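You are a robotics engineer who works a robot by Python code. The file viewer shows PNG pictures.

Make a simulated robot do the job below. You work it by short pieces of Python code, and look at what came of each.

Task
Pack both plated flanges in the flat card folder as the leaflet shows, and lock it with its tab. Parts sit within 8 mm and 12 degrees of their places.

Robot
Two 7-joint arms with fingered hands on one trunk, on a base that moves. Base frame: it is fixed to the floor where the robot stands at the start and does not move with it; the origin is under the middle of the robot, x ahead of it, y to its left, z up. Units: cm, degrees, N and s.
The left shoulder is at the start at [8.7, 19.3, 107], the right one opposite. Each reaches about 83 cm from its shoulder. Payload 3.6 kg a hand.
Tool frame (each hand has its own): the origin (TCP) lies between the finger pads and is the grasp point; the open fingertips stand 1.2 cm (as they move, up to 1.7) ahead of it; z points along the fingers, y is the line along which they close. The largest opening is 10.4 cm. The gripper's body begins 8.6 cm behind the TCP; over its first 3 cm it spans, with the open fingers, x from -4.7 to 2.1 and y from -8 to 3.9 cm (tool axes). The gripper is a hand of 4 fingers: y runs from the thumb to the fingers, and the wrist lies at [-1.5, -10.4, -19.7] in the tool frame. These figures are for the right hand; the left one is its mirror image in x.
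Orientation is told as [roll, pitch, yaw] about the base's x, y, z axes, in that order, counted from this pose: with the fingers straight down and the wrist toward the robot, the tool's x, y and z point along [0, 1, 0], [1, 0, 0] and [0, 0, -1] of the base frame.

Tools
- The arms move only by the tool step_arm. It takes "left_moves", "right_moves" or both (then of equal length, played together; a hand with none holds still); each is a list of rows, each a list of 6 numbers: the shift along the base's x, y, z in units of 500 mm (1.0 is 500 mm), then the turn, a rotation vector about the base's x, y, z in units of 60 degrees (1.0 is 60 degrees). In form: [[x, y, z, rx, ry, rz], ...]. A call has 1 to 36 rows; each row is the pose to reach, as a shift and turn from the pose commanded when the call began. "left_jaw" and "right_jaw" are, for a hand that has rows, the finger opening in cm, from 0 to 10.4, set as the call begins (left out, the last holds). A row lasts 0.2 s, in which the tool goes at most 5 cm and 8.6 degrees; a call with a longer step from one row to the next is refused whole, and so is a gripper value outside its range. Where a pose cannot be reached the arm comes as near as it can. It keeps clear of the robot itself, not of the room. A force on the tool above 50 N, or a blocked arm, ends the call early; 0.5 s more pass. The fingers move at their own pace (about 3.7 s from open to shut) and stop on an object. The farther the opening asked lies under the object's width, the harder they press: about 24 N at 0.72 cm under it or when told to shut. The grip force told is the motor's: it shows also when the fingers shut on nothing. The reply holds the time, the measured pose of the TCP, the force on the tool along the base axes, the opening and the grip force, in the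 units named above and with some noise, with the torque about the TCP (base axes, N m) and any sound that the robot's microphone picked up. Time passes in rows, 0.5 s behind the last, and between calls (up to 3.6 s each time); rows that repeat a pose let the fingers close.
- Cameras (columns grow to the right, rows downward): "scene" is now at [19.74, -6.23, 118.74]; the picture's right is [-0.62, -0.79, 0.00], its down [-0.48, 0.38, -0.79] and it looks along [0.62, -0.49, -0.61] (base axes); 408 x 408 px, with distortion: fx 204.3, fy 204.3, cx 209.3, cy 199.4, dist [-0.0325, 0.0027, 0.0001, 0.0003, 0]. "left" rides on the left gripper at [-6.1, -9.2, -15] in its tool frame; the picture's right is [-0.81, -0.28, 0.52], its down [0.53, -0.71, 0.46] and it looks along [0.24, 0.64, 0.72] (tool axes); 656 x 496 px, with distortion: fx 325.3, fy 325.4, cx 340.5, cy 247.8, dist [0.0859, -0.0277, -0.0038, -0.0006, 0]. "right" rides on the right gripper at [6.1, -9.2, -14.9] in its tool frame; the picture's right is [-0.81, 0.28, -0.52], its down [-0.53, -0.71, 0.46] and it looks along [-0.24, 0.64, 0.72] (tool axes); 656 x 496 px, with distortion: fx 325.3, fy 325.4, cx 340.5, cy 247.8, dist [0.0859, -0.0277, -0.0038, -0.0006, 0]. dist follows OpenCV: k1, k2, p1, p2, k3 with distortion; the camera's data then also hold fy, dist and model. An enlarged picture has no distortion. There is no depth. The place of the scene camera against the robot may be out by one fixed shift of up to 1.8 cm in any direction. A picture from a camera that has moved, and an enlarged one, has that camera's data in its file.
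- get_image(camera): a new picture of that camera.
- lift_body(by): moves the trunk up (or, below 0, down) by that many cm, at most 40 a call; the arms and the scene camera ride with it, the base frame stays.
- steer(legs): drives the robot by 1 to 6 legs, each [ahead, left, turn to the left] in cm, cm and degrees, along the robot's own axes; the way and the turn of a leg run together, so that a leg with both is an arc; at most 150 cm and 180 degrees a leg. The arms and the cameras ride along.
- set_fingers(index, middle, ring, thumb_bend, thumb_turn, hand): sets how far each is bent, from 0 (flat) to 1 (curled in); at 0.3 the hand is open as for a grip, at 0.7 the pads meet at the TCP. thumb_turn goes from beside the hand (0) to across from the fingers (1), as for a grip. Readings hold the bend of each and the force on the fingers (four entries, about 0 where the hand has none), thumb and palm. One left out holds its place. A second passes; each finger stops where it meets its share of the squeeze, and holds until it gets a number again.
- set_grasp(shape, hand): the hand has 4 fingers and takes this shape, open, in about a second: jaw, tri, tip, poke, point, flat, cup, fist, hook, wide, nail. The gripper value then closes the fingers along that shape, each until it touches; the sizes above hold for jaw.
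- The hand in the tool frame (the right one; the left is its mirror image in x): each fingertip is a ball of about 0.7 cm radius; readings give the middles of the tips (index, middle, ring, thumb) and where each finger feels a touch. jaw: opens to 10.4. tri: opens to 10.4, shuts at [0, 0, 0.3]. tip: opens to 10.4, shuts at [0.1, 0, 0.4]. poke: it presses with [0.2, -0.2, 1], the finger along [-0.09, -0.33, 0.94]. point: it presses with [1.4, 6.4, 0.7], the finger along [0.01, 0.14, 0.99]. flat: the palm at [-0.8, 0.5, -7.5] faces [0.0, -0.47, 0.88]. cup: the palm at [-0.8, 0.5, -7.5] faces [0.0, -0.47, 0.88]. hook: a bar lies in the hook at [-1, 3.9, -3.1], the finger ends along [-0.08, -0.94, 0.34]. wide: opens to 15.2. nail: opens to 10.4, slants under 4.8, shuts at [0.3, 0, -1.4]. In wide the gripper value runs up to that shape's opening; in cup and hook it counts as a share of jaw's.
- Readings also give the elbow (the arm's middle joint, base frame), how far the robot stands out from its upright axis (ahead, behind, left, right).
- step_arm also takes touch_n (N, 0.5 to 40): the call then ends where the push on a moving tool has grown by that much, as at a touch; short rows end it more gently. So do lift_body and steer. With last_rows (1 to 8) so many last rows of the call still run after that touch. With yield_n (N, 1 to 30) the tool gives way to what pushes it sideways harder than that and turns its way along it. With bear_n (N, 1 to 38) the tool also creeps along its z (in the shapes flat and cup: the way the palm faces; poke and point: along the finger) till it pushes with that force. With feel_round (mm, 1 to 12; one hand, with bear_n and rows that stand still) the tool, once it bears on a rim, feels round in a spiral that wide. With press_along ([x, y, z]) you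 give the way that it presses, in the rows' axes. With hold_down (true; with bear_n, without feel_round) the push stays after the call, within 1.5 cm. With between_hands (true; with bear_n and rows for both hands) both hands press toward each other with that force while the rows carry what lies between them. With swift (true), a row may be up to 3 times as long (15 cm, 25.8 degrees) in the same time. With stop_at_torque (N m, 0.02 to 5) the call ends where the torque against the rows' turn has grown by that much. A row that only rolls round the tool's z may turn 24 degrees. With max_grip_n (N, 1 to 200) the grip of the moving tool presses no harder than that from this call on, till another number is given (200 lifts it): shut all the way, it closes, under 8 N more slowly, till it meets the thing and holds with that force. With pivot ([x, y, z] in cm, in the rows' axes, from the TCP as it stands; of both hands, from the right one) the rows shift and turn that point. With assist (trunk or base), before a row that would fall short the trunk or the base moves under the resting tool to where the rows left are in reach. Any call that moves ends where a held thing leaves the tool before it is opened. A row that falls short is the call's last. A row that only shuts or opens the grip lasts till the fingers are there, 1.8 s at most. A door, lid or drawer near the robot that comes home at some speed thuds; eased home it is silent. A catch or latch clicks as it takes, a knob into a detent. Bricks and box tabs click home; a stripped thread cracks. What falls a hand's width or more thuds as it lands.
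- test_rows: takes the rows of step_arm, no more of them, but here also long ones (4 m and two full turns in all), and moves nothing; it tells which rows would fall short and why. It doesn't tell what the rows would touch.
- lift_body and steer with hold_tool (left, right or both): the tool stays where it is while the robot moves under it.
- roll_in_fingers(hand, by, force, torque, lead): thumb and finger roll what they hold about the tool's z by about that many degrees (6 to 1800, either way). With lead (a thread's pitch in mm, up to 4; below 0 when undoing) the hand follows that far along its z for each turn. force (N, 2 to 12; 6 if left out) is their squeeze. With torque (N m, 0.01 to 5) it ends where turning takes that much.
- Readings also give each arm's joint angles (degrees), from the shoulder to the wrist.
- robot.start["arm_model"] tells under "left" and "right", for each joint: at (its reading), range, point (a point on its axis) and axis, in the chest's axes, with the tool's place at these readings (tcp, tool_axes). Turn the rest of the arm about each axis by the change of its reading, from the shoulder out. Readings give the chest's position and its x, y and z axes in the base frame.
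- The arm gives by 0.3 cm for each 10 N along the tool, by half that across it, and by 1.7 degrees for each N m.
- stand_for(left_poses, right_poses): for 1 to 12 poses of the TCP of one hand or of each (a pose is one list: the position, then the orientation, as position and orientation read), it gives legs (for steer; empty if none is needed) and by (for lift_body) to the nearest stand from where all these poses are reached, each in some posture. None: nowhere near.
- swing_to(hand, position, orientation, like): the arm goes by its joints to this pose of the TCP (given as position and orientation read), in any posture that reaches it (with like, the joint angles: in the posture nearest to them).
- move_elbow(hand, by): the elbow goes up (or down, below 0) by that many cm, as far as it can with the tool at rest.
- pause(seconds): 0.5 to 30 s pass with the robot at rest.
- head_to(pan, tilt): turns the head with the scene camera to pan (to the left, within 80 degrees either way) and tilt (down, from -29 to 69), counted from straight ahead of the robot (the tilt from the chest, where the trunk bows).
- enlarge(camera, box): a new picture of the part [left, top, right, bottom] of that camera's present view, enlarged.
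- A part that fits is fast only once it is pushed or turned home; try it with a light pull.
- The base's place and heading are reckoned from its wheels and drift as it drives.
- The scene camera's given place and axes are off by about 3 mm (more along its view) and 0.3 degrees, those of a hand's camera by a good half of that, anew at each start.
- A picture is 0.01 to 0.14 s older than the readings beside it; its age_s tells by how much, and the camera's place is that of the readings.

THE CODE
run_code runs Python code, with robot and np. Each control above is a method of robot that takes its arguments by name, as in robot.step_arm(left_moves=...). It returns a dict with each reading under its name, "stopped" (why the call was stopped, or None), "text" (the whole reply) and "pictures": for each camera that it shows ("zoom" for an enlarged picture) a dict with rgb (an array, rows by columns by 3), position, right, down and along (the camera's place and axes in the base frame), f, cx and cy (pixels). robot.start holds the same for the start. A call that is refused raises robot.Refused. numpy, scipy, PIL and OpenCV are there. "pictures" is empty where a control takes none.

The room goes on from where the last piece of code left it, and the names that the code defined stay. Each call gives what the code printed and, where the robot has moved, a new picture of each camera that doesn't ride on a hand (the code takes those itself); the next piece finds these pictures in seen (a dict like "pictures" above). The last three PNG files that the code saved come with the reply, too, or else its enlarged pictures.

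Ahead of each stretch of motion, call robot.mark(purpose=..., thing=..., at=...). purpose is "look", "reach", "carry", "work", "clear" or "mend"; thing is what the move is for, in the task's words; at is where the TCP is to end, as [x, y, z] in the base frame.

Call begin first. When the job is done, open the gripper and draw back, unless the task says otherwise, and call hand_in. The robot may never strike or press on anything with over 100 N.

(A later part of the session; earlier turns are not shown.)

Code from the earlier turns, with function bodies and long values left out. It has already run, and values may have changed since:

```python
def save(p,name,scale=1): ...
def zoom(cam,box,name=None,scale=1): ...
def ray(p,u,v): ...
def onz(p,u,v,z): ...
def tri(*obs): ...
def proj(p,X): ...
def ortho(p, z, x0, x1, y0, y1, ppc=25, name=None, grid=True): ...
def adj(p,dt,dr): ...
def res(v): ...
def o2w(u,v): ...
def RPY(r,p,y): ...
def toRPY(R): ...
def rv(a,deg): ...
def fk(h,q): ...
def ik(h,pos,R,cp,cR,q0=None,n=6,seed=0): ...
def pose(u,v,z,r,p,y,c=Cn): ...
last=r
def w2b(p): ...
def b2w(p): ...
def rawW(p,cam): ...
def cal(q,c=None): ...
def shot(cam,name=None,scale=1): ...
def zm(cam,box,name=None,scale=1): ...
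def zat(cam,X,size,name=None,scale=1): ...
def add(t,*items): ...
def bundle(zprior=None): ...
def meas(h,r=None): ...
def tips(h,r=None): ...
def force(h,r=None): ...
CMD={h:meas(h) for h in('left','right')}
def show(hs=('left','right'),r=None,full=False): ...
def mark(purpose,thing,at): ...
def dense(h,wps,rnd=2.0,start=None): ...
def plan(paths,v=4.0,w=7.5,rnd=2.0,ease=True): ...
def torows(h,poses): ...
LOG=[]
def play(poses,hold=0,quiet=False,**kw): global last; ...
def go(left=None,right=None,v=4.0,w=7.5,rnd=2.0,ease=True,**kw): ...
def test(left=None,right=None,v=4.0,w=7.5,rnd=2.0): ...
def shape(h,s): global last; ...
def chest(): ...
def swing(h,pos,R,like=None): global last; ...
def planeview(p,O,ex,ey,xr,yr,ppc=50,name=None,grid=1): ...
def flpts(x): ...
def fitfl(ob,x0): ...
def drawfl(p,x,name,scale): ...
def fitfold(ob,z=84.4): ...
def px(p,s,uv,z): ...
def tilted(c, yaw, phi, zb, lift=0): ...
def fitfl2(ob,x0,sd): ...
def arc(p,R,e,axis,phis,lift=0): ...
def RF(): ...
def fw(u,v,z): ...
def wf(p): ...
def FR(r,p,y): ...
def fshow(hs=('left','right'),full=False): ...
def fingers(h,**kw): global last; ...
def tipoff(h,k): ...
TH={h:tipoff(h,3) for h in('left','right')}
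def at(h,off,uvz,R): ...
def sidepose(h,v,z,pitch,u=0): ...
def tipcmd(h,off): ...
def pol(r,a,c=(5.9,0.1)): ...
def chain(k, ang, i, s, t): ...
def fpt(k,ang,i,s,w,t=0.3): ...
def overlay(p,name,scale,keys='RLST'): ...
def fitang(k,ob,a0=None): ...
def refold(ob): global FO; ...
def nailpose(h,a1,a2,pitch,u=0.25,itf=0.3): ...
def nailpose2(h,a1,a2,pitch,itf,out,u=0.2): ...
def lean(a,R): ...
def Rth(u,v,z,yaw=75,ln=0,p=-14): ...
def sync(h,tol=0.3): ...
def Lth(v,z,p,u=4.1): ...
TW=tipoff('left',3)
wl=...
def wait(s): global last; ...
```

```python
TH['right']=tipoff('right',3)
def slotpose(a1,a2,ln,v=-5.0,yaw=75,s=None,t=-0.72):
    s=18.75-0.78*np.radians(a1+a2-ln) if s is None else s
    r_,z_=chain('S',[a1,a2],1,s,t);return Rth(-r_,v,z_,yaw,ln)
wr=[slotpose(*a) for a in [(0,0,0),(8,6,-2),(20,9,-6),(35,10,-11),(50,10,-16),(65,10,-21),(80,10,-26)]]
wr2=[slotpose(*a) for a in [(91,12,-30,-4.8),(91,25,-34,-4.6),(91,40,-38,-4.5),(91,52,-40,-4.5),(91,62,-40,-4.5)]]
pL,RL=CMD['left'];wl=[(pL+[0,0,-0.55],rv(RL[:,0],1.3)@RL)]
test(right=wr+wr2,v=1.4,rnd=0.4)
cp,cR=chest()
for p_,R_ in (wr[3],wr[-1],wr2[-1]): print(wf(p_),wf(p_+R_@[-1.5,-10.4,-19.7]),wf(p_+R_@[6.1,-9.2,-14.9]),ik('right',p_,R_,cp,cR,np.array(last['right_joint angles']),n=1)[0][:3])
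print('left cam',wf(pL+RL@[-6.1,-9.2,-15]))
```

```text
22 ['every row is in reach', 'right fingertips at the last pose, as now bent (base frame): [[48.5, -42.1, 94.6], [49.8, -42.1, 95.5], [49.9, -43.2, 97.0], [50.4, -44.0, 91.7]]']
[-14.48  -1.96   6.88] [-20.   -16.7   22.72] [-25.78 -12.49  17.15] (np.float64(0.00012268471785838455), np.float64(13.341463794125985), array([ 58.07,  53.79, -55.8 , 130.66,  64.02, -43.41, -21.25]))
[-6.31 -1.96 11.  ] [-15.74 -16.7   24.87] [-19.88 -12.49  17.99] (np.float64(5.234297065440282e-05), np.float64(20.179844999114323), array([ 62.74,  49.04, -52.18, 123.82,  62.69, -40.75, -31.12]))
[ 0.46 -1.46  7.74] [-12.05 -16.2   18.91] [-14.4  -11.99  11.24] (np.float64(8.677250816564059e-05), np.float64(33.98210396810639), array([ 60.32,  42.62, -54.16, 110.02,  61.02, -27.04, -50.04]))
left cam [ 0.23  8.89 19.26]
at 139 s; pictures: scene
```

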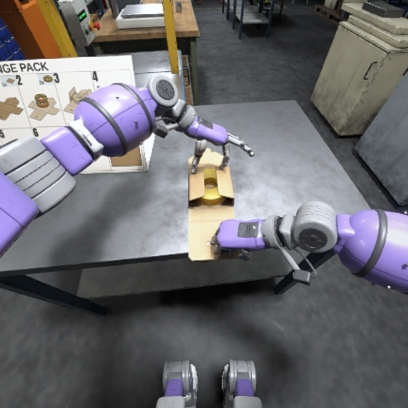

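```python
mark('work','slot flap of the folder',wr[-1][0])
pr=plan({'right':wr},v=1.3,rnd=0.3);pl=plan({'left':wl},v=0.2,w=0.6)
play({**pl,**pr},quiet=True);fshow()
zs=zat('scene',fw(-2,0,6),28,'a.png',2.5)
zl=shot('left','b.png',1.5);zr=shot('right','c.png',1.5)
```

```text
t 142.9 stopped: None
  left [ 4.75 -2.13  5.04] [ -6.   -5.3 -88.9] F [-0.9 -0.5 11. ] mean None w 5.75 grip 5.7 ff [2.6, 0.0, 0.0, 0.1, 8.6, 0.1]
    idx [ 3.97 -3.16  4.92] mid [  6.17 -11.89   7.14] ring [  8.32 -11.17   7.36] thumb [3.44 3.97 4.5 ]
    touch idx [ 4.18 -3.26  4.05] tool [-0.48, 1.02, 1.15]
    touch thumb [3.74 4.65 3.98] tool [-0.83, -6.87, 0.52]
  right [-6.43 -2.21 11.33] [-26.6 -19.2  82.3] F [-4.2 -2.7  6.9] mean None w 2.44 grip 10.2 ff [0.1, 8.7, 0.1, 0.0, 11.8, 0.0]
    idx [-9.45 -4.4  14.88] mid [-8.06 -3.92 15.48] ring [-7.05 -4.86 16.89] thumb [-8.14 -5.23 11.44]
    touch mid [-7.48 -2.79 14.05] tool [-0.39, 0.21, -2.94]
    touch thumb [-7.4  -4.78 11.01] tool [0.29, -2.64, -0.8]
at 143 s; pictures: scene, a.png, b.png, c.png
```

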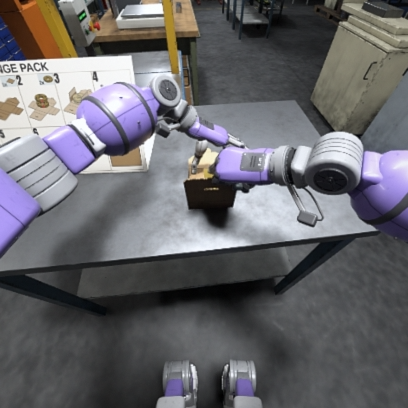

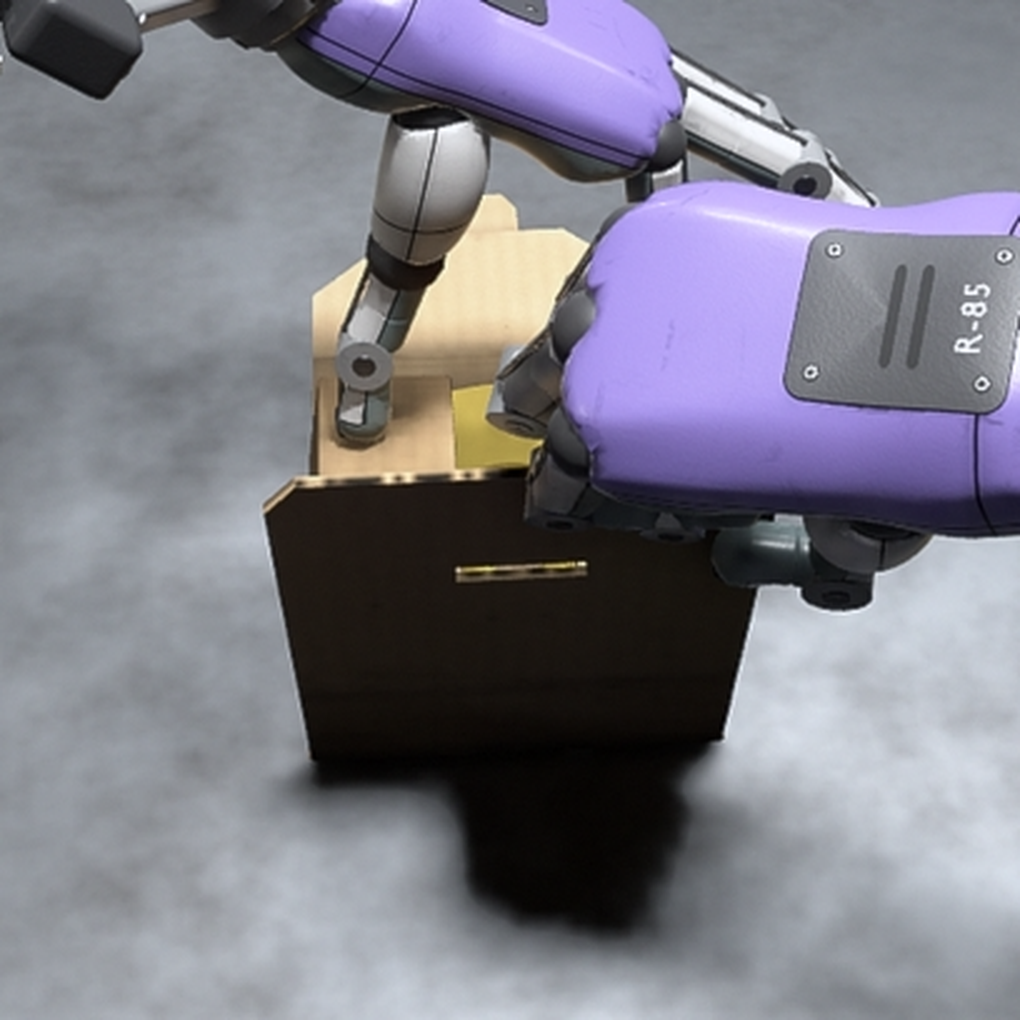

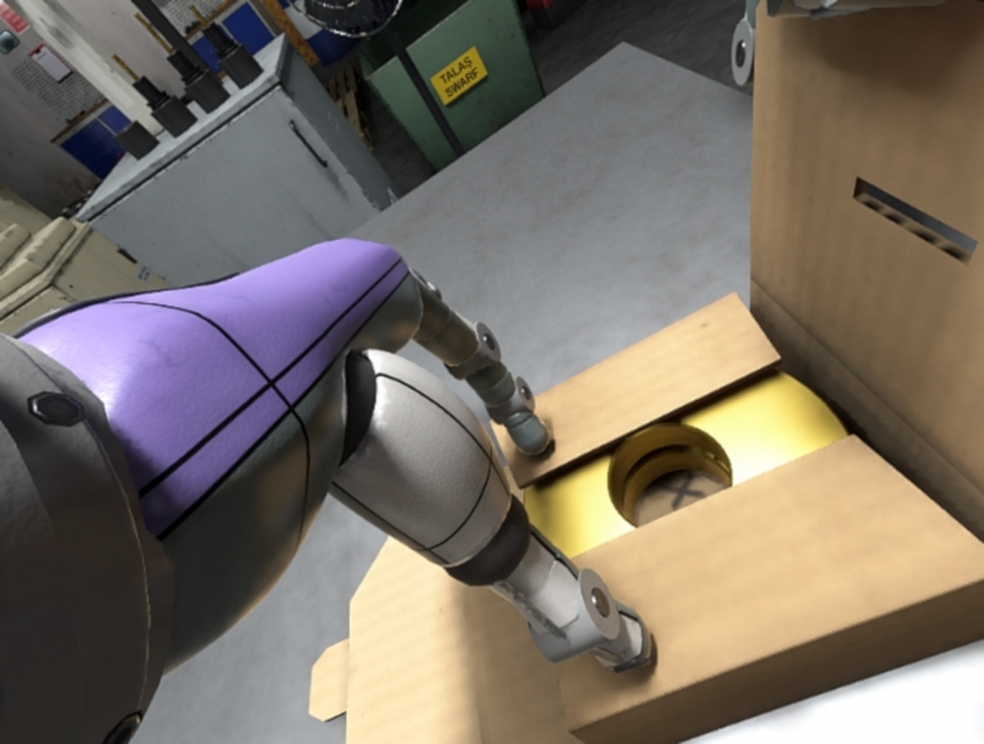

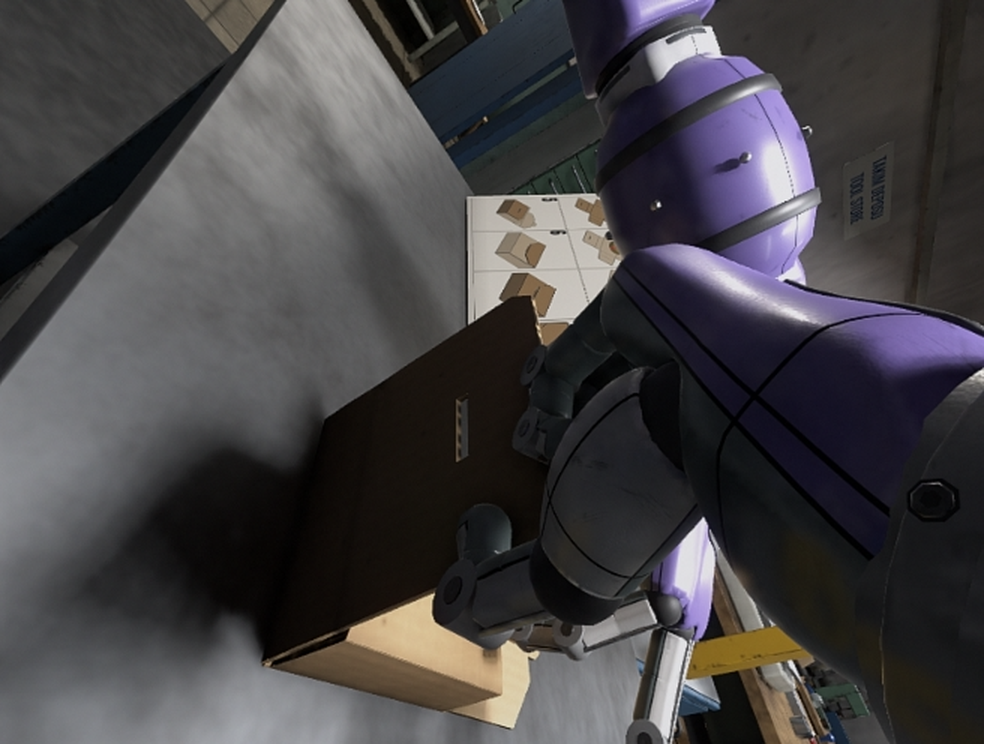

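```python
wr2=[slotpose(*a) for a in [(80,8,-27,-4.9,75,17.95),(91,10,-30,-4.7,75,17.85),(91,25,-34,-4.5,75,17.6),(91,40,-38,-4.4,75,17.35),(91,52,-40,-4.4,75,17.15),(91,62,-40,-4.4,75,17.0)]]
mark('work','slot flap of the folder',wr2[-1][0])
go(right=wr2,v=0.9,w=4,rnd=0.25,hold=2,quiet=True);fshow()
zs=zat('scene',fw(-1,0,6),24,'a.png',2.5)
zl=shot('left','b.png',1.5);zr=shot('right','c.png',1.5)
```

```text
t 144.5 stopped: stopped in row 4 (right hand): the held thing left the tool; the commanded pose is now the measured one
  left [ 4.83 -2.24  5.21] [ -6.   -4.8 -88.8] F [-1.4  0.7  4.6] mean None w 5.63 grip 2.5 ff [1.9, 0.1, 0.1, 0.0, 3.3, 0.0]
    idx [ 4.05 -3.27  5.08] mid [  6.26 -12.02   7.23] ring [  8.42 -11.29   7.45] thumb [3.56 3.85 4.84]
    touch idx [ 4.39 -3.43  4.27] tool [-0.35, 1.1, 1.08]
    touch thumb [3.56 3.69 4.15] tool [-1.08, -6.02, 0.67]
  right [-4.71 -2.07 11.67] [-30.6 -19.8  83.9] F [-1.   0.   0.1] mean None w 2.36 grip 1.0 ff [0.0, 0.1, 0.1, 0.1, 0.8, 0.1]
    idx [-7.94 -4.24 14.95] mid [-6.6  -3.81 15.7 ] ring [-5.69 -4.75 17.16] thumb [-5.97 -5.22 11.73]
    touch thumb [-5.12 -4.5  11.53] tool [-0.22, -2.36, -0.68]
at 145 s; pictures: scene, a.png, b.png, c.png
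```

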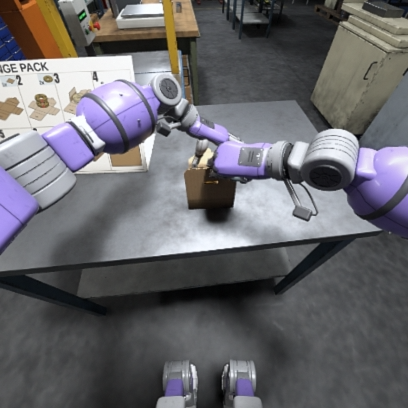

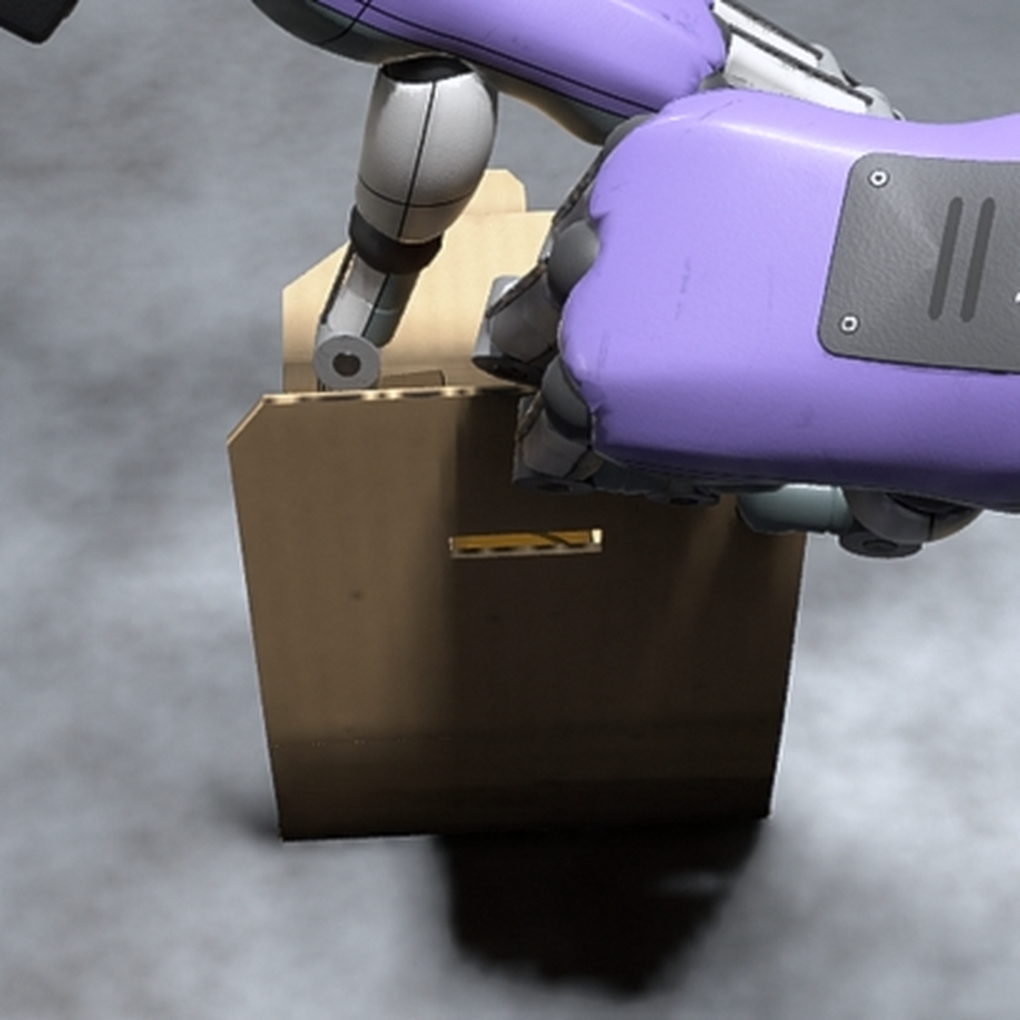

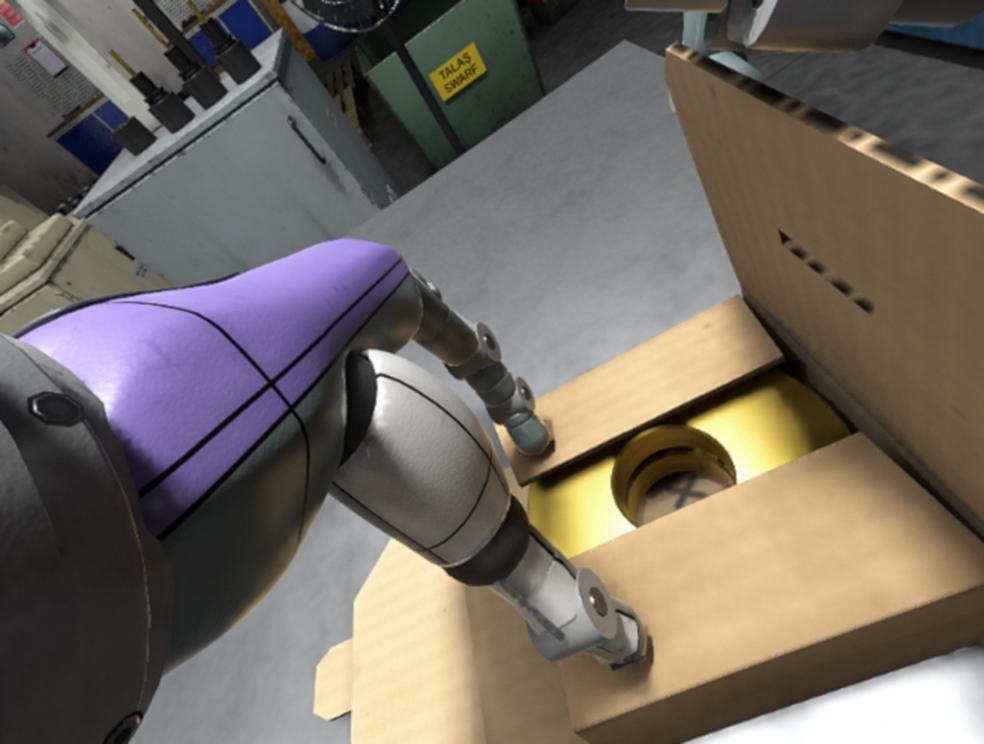

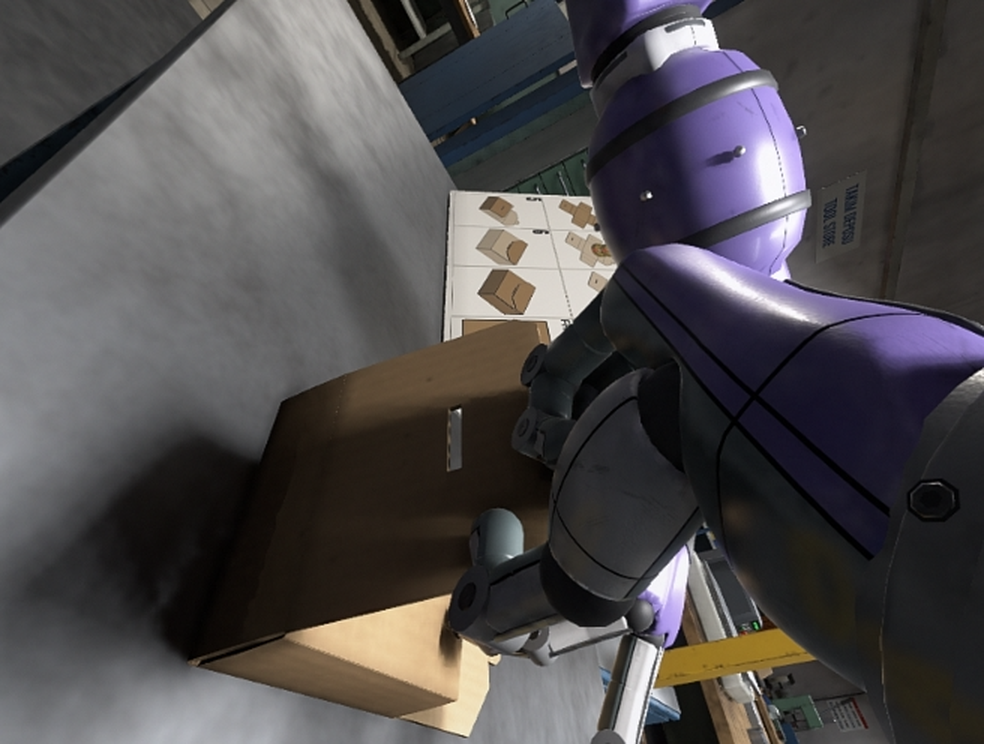

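```python
pL,RL=meas('left');CMD['left']=(pL-[0,0,0.15],RL);CMD['right']=meas('right')
pr=plan({'right':wr2[2:]},v=0.9,w=4,rnd=0.25);pl=plan({'left':[(CMD['left'][0]+[0,0,-0.45],rv(RL[:,0],0.8)@RL)]},v=0.25,w=0.6)
play({**pl,**pr},hold=2,quiet=True);fshow()
zs=zat('scene',fw(-1,0,6),24,'a.png',2.5)
zl=shot('left','b.png',1.5);zr=shot('right','c.png',1.5)
```

```text
t 147.1 stopped: None
  left [ 4.77 -2.2   4.95] [ -6.   -4.3 -88.8] F [-1.  -0.2  8. ] mean [-0.8 -0.3  8. ] w 5.58 grip 4.5 ff [2.6, 0.0, 0.0, 0.1, 5.5, 0.1]
    idx [ 3.92 -3.09  4.85] mid [  6.2  -11.99   6.88] ring [  8.36 -11.27   7.12] thumb [3.59 3.98 4.59]
    touch idx [ 4.26 -3.27  3.96] tool [-0.42, 0.98, 1.12]
    touch thumb [3.83 4.35 3.79] tool [-0.73, -6.64, 0.74]
  right [ 1.28 -1.23  8.16] [-41.2 -20.   87.6] F [0.2 1.1 1. ] mean [-1.  -0.8  1.3] w 2.36 grip 1.0 ff [0.0, 0.0, 0.1, 0.0, 2.2, 0.1]
    idx [-2.47 -3.38 10.85] mid [-1.28 -2.94 11.82] ring [-0.64 -3.86 13.43] thumb [ 0.08 -4.34  8.05]
    touch thumb [ 0.14 -4.36  7.29] tool [0.58, -3.28, -0.87]
at 147 s; pictures: scene, a.png, b.png, c.png
```

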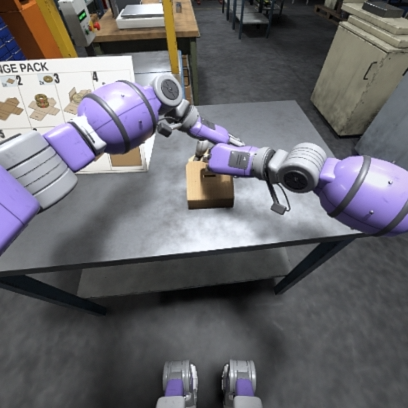

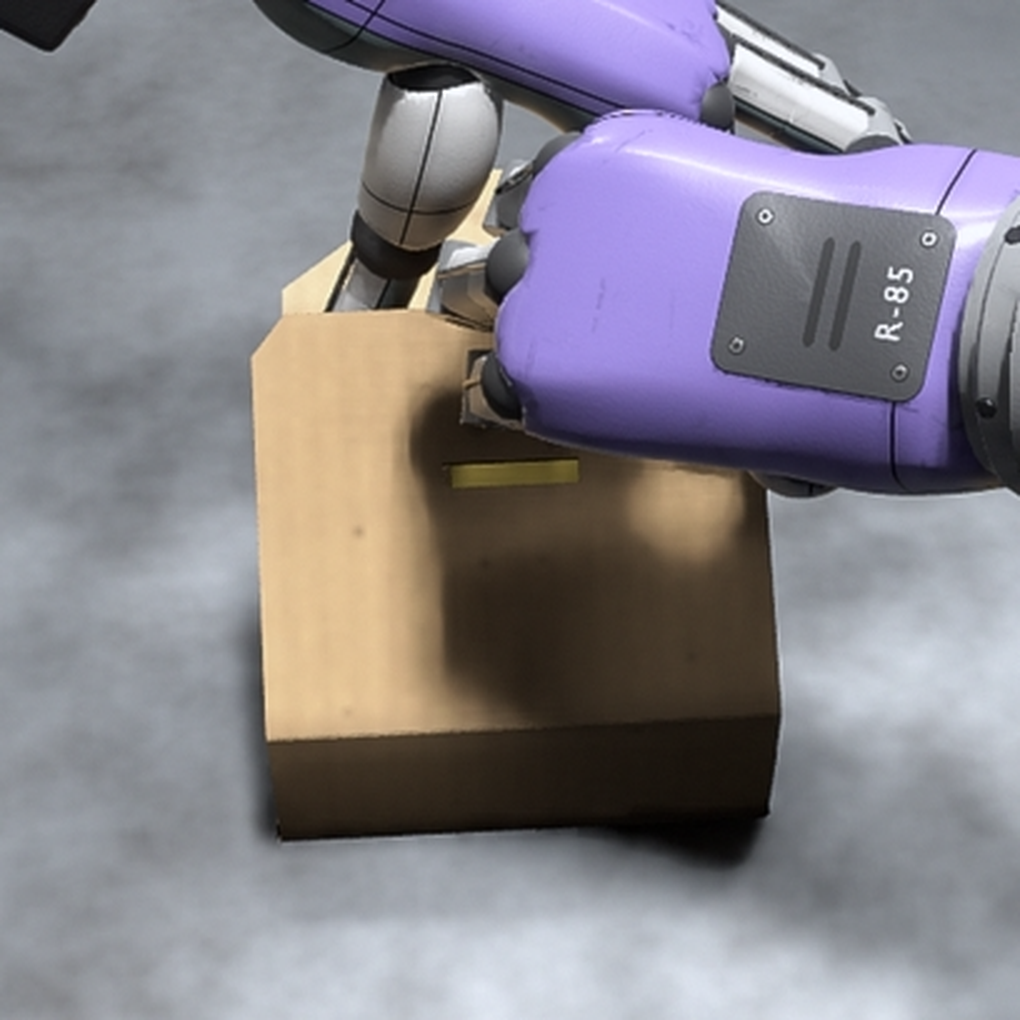

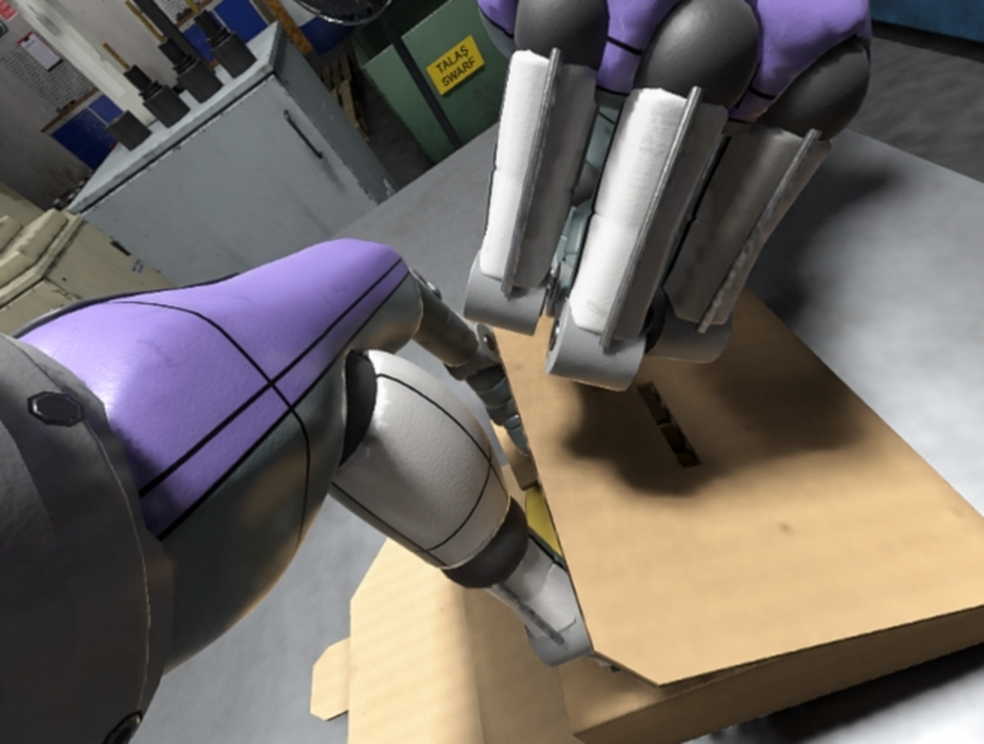

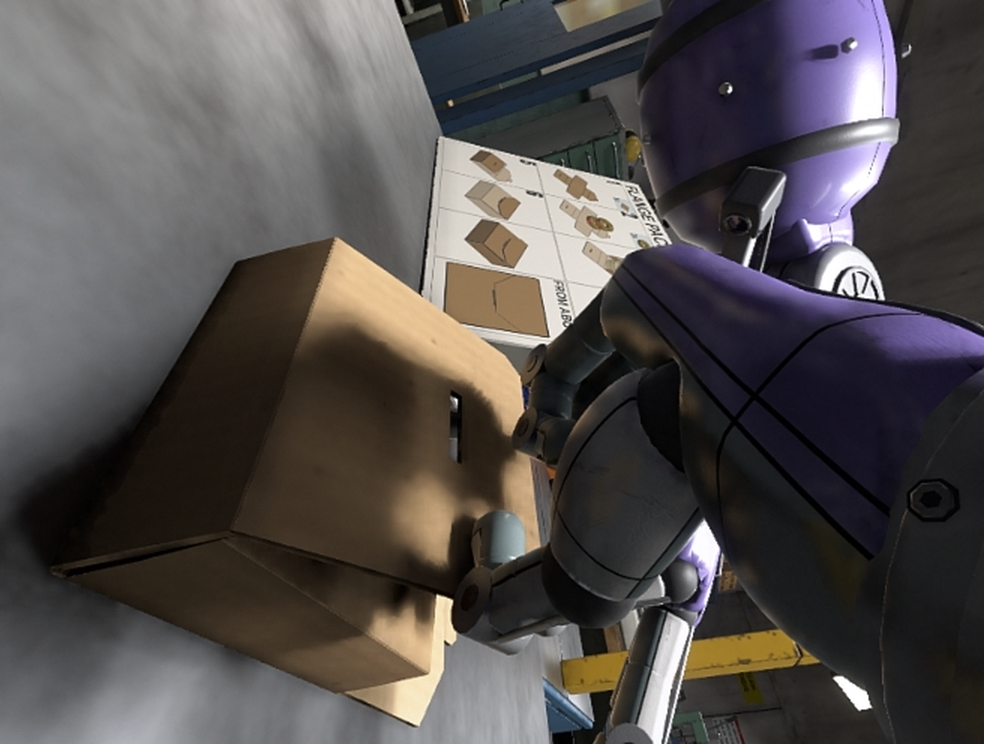

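```python
pL,RL=CMD['left'];f0=wf(pL)
wl=[(fw(*(f0+[1.0,0,1.0])),),(fw(*(f0+[3.5,1,3.2])),),(fw(7.5,14,9),FR(0,-12,-90)),(fw(1,17,8),FR(0,-20,-90))]
wr3=[slotpose(*a) for a in [(92,70,-38,-4.4,75,16.9),(92,80,-35,-4.4,75,16.8),(92,88,-32,-4.4,75,16.7)]]
pl=plan({'left':wl},v=2.0,rnd=0.6);pr=plan({'right':wr3},v=0.5,w=3,rnd=0.2)
pr['right']=[CMD['right']]*3+pr['right']
print(len(pl['left']),len(pr['right']));test(left=wl,v=2.0,rnd=0.6)
mark('work','slot flap of the folder',wr3[-1][0])
play({**pl,**pr},hold=1,quiet=True);fshow(full=True)
zs=zat('scene',fw(-1,0,4),24,'a.png',2.5)
zl=shot('left','b.png',1.5);zr=shot('right','c.png',1.5)
```

```text
16 12
16 ['every row is in reach', 'left fingertips at the last pose, as now bent (base frame): [[59.5, -25.1, 92.0], [58.1, -33.1, 96.7], [60.4, -33.2, 96.9], [61.8, -18.8, 89.8]]']
t 148.0 stopped: stopped in row 3 (left hand): the held thing left the tool; the commanded pose is now the measured one
  left [ 7.66 -1.46  7.19] [ -6.2  -4.6 -88.9] F [-0.8  0.2  0.8] mean None w 5.26 grip 0.1 ff [0.0, 0.1, 0.0, 0.1, 0.1, 0.1]
    idx [ 6.8  -2.34  7.09] mid [  9.08 -11.24   9.17] ring [ 11.23 -10.52   9.39] thumb [6.51 4.34 6.65]
    q [95.8, 10.7, -67.1, 42.7, 102.8, -72.2, -61.9] fingers [0.7, 0.05, 0.05, 0.33, 0.93] [[-0.85, 0.86, 0.26], [1.09, 9.94, -1.31], [3.22, 9.28, -1.82], [-1.02, -5.84, 0.18]]
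  right [ 1.3  -1.21  8.15] [-41.2 -20.1  87.5] F [-1.8 -0.6  2.4] mean None w 2.36 grip 1.1 ff [0.0, 0.1, 0.0, 0.1, 2.4, 0.0]
    idx [-2.45 -3.36 10.83] mid [-1.26 -2.92 11.8 ] ring [-0.62 -3.85 13.41] thumb [ 0.1  -4.31  8.03]
    touch thumb [ 0.04 -4.35  7.21] tool [0.7, -3.32, -0.9]
    q [69.6, 45.0, -64.9, 108.8, 58.6, -22.1, -41.6] fingers [0.95, 0.93, 0.95, 0.41, 1.0] [[0.57, -1.24, -4.9], [-0.8, -0.45, -4.69], [-2.51, -0.74, -5.61], [0.16, -3.0, -1.43]]
at 148 s; pictures: scene, a.png, b.png, c.png
```

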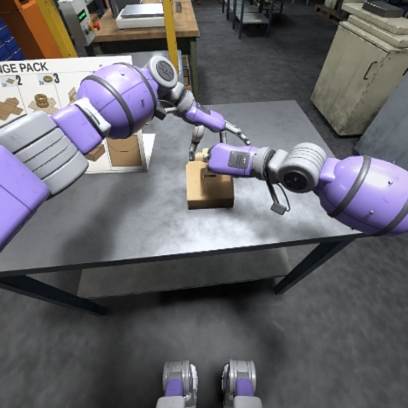

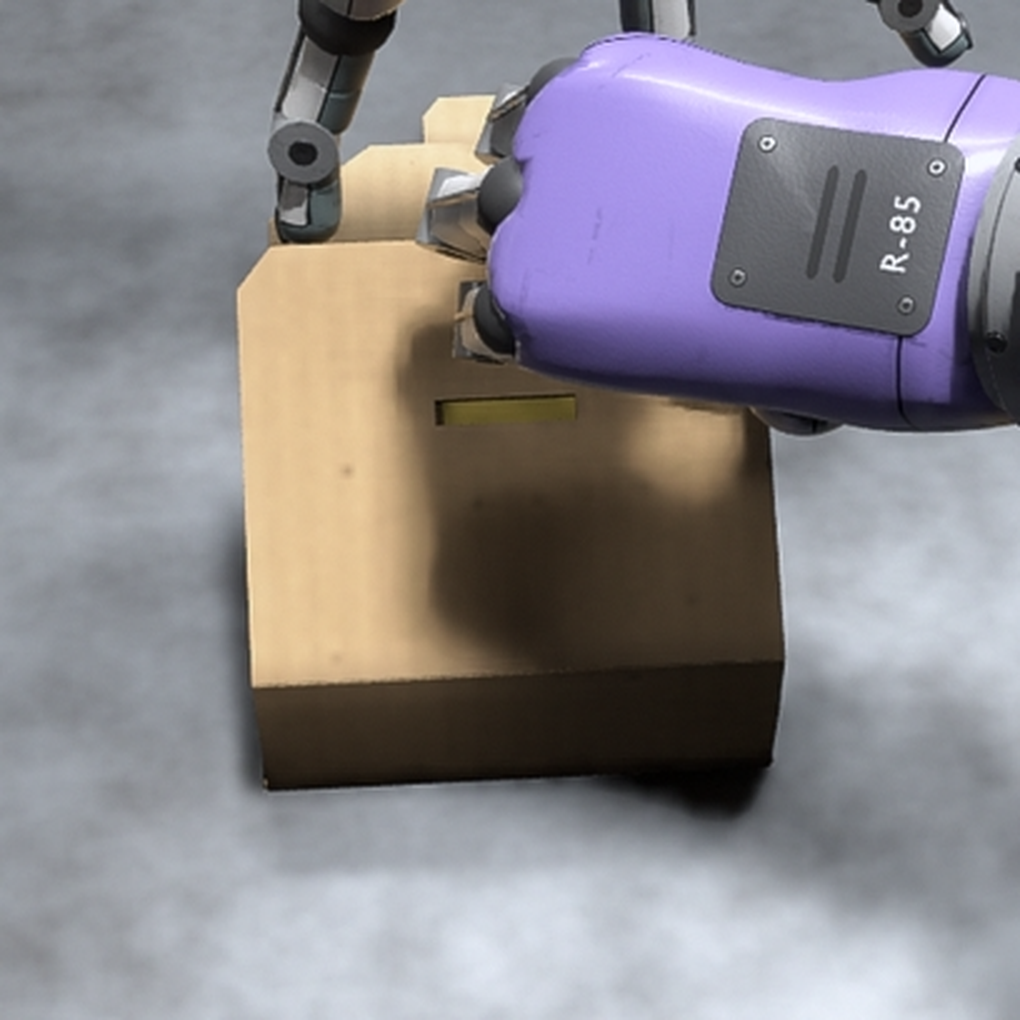

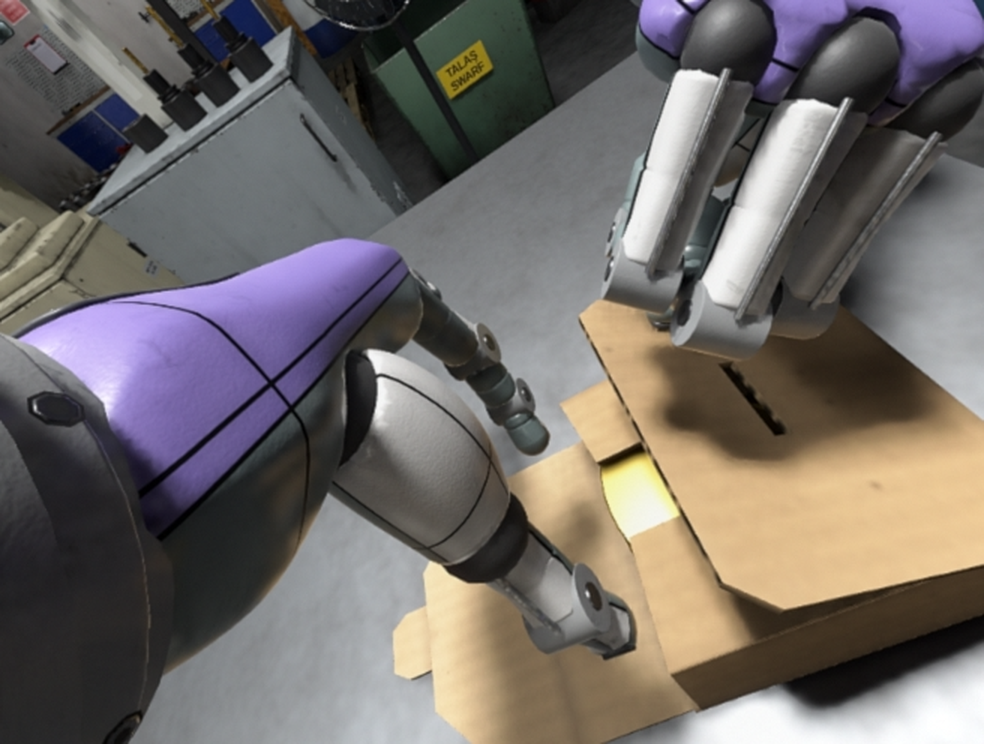

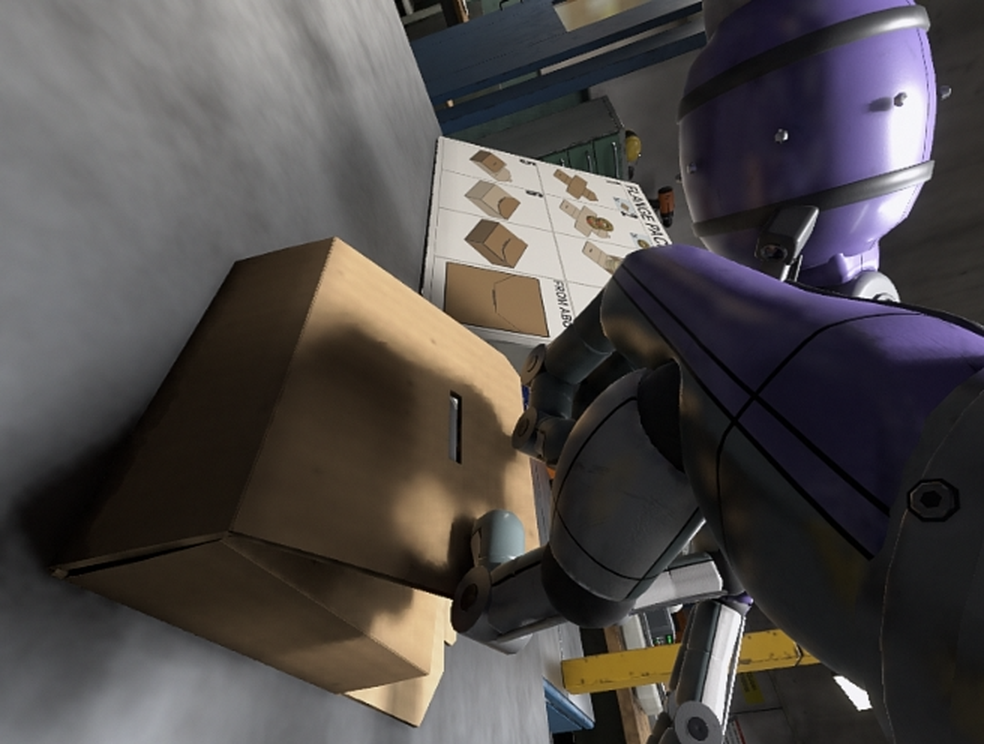

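```python
CMD['left']=meas('left');CMD['right']=meas('right')
wl=[(fw(7.5,12,9),FR(0,-12,-90)),(fw(0,16,8),FR(0,-20,-90))]
pl=plan({'left':wl},v=2.6,rnd=1.5);pr=plan({'right':wr3},v=0.5,w=3,rnd=0.2)
play({**pl,**pr},quiet=True)
shape('left','point');fshow(full=True)
zs=zat('scene',fw(-1,7,4),36,'a.png',2.5)
zl=shot('left','b.png',1.5);zr=shot('right','c.png',1.5)
```

```text
t 152.3 stopped: None
  left [-0.   16.02  8.03] [  0.2 -19.9 -90. ] F [-0.3  1.5 -0.5] mean None w 0.0 grip 0.1 ff [0.0, 0.1, 0.1, 0.0, 0.0, 0.1]
    idx [-1.36  9.85 10.45] mid [ 0.99 18.63 12.82] ring [ 2.55 19.01 13.27] thumb [-1.83 13.9  11.8 ]
    q [74.0, 49.1, -51.5, 81.7, 117.4, -68.6, -73.4] point [0.26, 0.97, 0.97, 0.97, 0.58] [[-1.36, 6.63, -0.18], [1.01, -0.82, -5.39], [2.57, -1.02, -5.93], [-1.82, 3.28, -2.83]]
  right [ 2.17 -1.34  5.01] [-32.9 -19.3  84.9] F [0.9 0.  2.5] mean None w 2.32 grip 1.0 ff [0.0, 0.1, 0.0, 0.1, 2.0, 0.0]
    idx [-1.18 -3.48  8.19] mid [ 0.13 -3.03  8.99] ring [ 0.99 -3.95 10.5 ] thumb [ 1.08 -4.37  5.27]
    touch thumb [ 0.91 -4.33  4.45] tool [0.56, -3.1, -0.95]
    q [74.3, 42.9, -70.5, 101.0, 73.2, -22.4, -49.1] fingers [0.95, 0.93, 0.95, 0.41, 1.0] [[0.57, -1.24, -4.9], [-0.8, -0.45, -4.69], [-2.51, -0.74, -5.61], [-0.01, -2.86, -1.51]]
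at 152 s; pictures: scene, a.png, b.png, c.png
```

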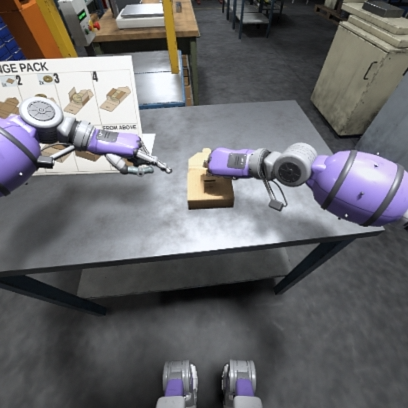

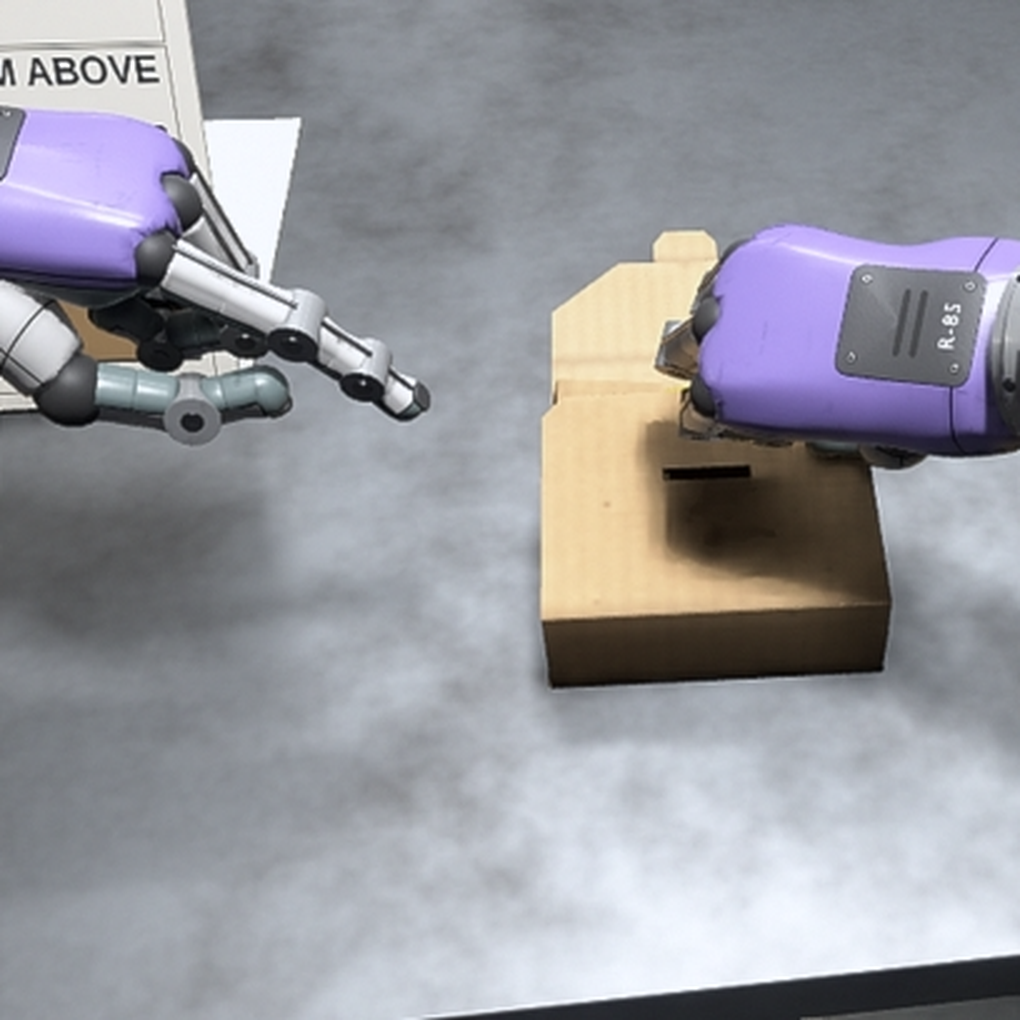

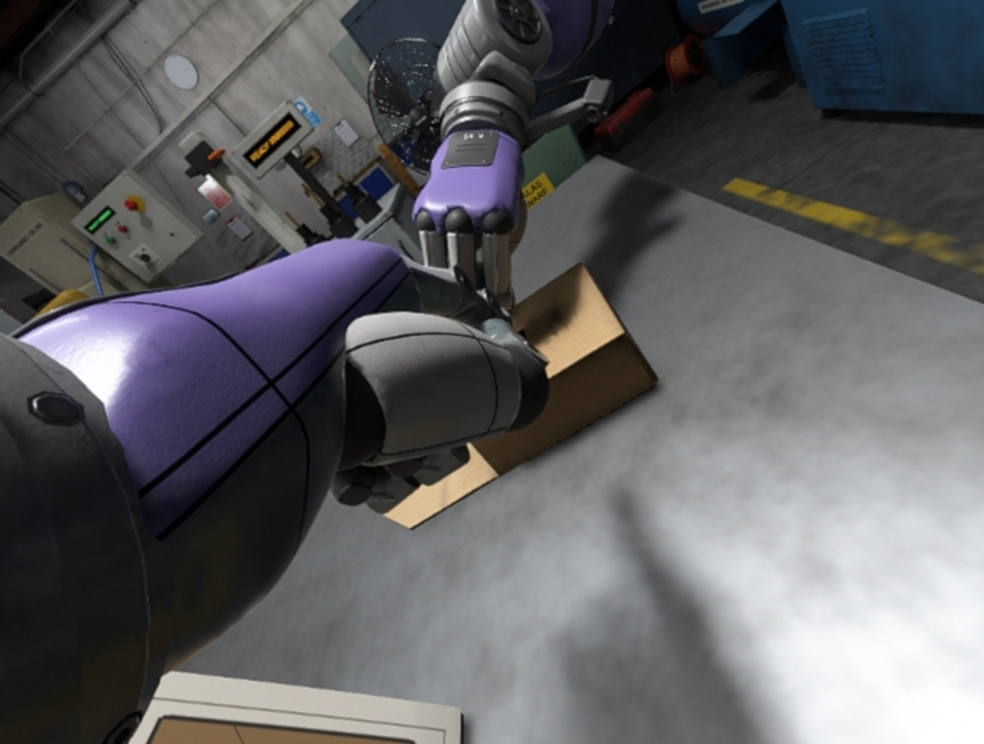

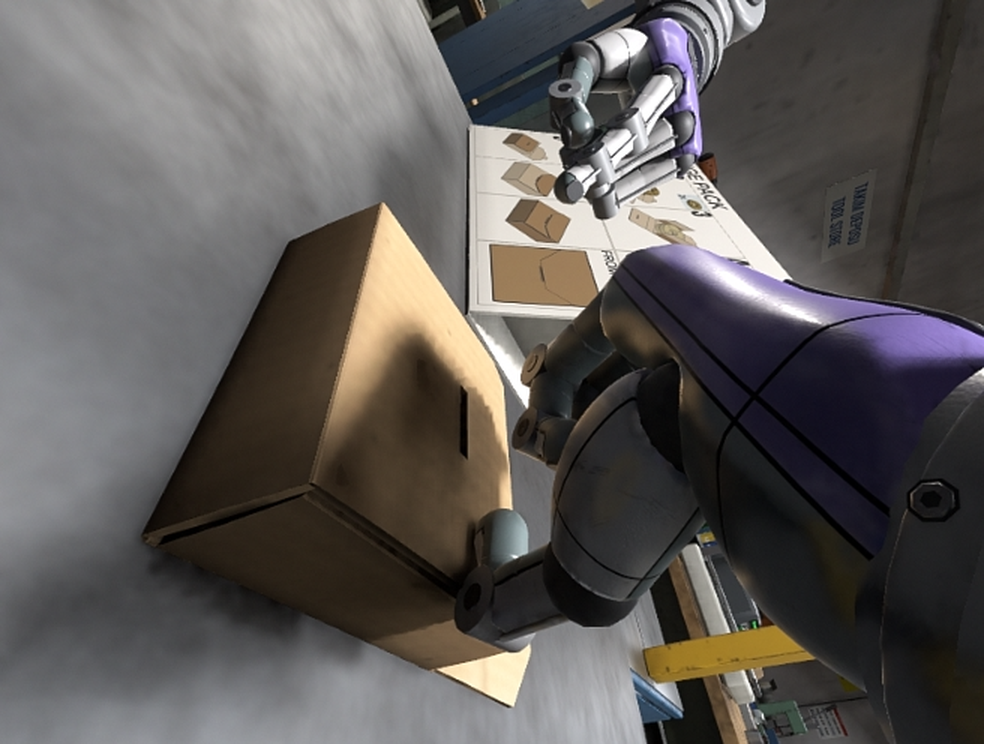

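```python
refold([((13.4,6.0),px(zs,2.5,(552,313),84.4)),((16.35,3),px(zs,2.5,(617,264),84.4)),((-6.05,6.0),px(zs,2.5,(550,686),84.2)),((-6.05,-6.0),px(zs,2.5,(884,669),84.2))])
fitang('S',[(zs,2.5,(1,15.6,1.55,0),(663,479)),(zs,2.5,(1,15.6,-1.55,0),(751,476)),(zs,2.5,(1,16.1,1.55,0),(663,469)),(zs,2.5,(1,16.1,-1.55,0),(750,465)),(zs,2.5,(1,18.95,6,0),(542,419)),(zs,2.5,(1,19.95,5.13,0),(565,397))],[92,88])
overlay(zs,'c.png',2.5,'ST')
IL=tipoff('left',0)
def Lidx(u,v,z,yaw=-55,p=-20): return at('left',IL,(u,v,z),FR(0,p,yaw))
mark('work','slot flap of the folder',Lidx(-1.9,4.3,4.6)[0])
go(left=[Lidx(-2.0,4.6,7.0),Lidx(-1.9,4.3,5.6)],v=1.6,rnd=0.6,quiet=True);fshow('left',True)
IL=tipoff('left',0)
go(left=[Lidx(-1.9,4.3,4.45)],v=0.3,hold=2,quiet=True);fshow(full=True)
zs=zat('scene',fw(-1,3,4),26,'a.png',2.5)
zl=shot('left','b.png',1.5)
```

```text
folder [52.04 -0.75  3.39] shift [ 0.08 -0.02] res 0.11
S [92.8 87.7] rms px 0.8
t 154.3 stopped: None
  left [-4.45 10.2   3.4 ] [ -0.1 -19.8 -54.9] F [ 0.5 -1.2  0.6] mean None w 0.0 grip 0.1 ff [0.0, 0.0, 0.0, 0.0, 0.0, 0.0]
    idx [-2.28  4.54  5.54] mid [-5.18 12.97  8.62] ring [-4.1  14.1   9.01] thumb [-4.68  7.51  6.96]
    q [60.6, 57.7, -60.3, 115.1, 58.6, -28.0, -0.1] point [0.29, 1.0, 1.0, 0.98, 0.88] [[-1.48, 6.26, -0.02], [0.99, -0.76, -5.82], [2.52, -0.91, -6.29], [-1.74, 3.15, -2.65]]
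t 156.0 stopped: None
  left [-4.2  10.03  2.53] [ -0.1 -20.2 -54.9] F [-1.4  0.9  2.5] mean [-1.   1.   2.5] w 0.0 grip 0.0 ff [2.3, 0.1, 0.1, 0.0, 0.0, 0.0]
    idx [-2.04  4.38  4.71] mid [-4.95 12.84  7.73] ring [-3.87 13.96  8.11] thumb [-4.45  7.37  6.11]
    touch idx [-1.95  4.47  4.16] tool [-1.36, 6.05, 0.49]
    q [62.2, 57.4, -62.8, 113.9, 58.4, -26.1, 0.2] point [0.28, 1.0, 1.0, 0.98, 0.88] [[-1.48, 6.26, -0.02], [0.99, -0.76, -5.82], [2.52, -0.91, -6.29], [-1.74, 3.15, -2.65]]
  right [ 2.06 -1.32  4.98] [-32.9 -19.4  84.8] F [0.7 0.6 0.7] mean [ 0.2 -0.2  0.6] w 2.36 grip 0.2 ff [0.0, 0.1, 0.0, 0.0, 0.5, 0.0]
    idx [-1.29 -3.46  8.16] mid [ 0.02 -3.02  8.95] ring [ 0.88 -3.94 10.46] thumb [ 0.86 -4.32  5.24]
    touch thumb [ 0.79 -4.43  4.19] tool [0.65, -3.29, -0.8]
    q [74.3, 43.0, -70.4, 101.1, 73.1, -22.4, -49.0] fingers [0.95, 0.93, 0.95, 0.41, 1.0] [[0.57, -1.24, -4.9], [-0.8, -0.45, -4.69], [-2.51, -0.74, -5.61], [0.08, -2.83, -1.57]]
at 156 s; pictures: scene, c.png, a.png, b.png
```

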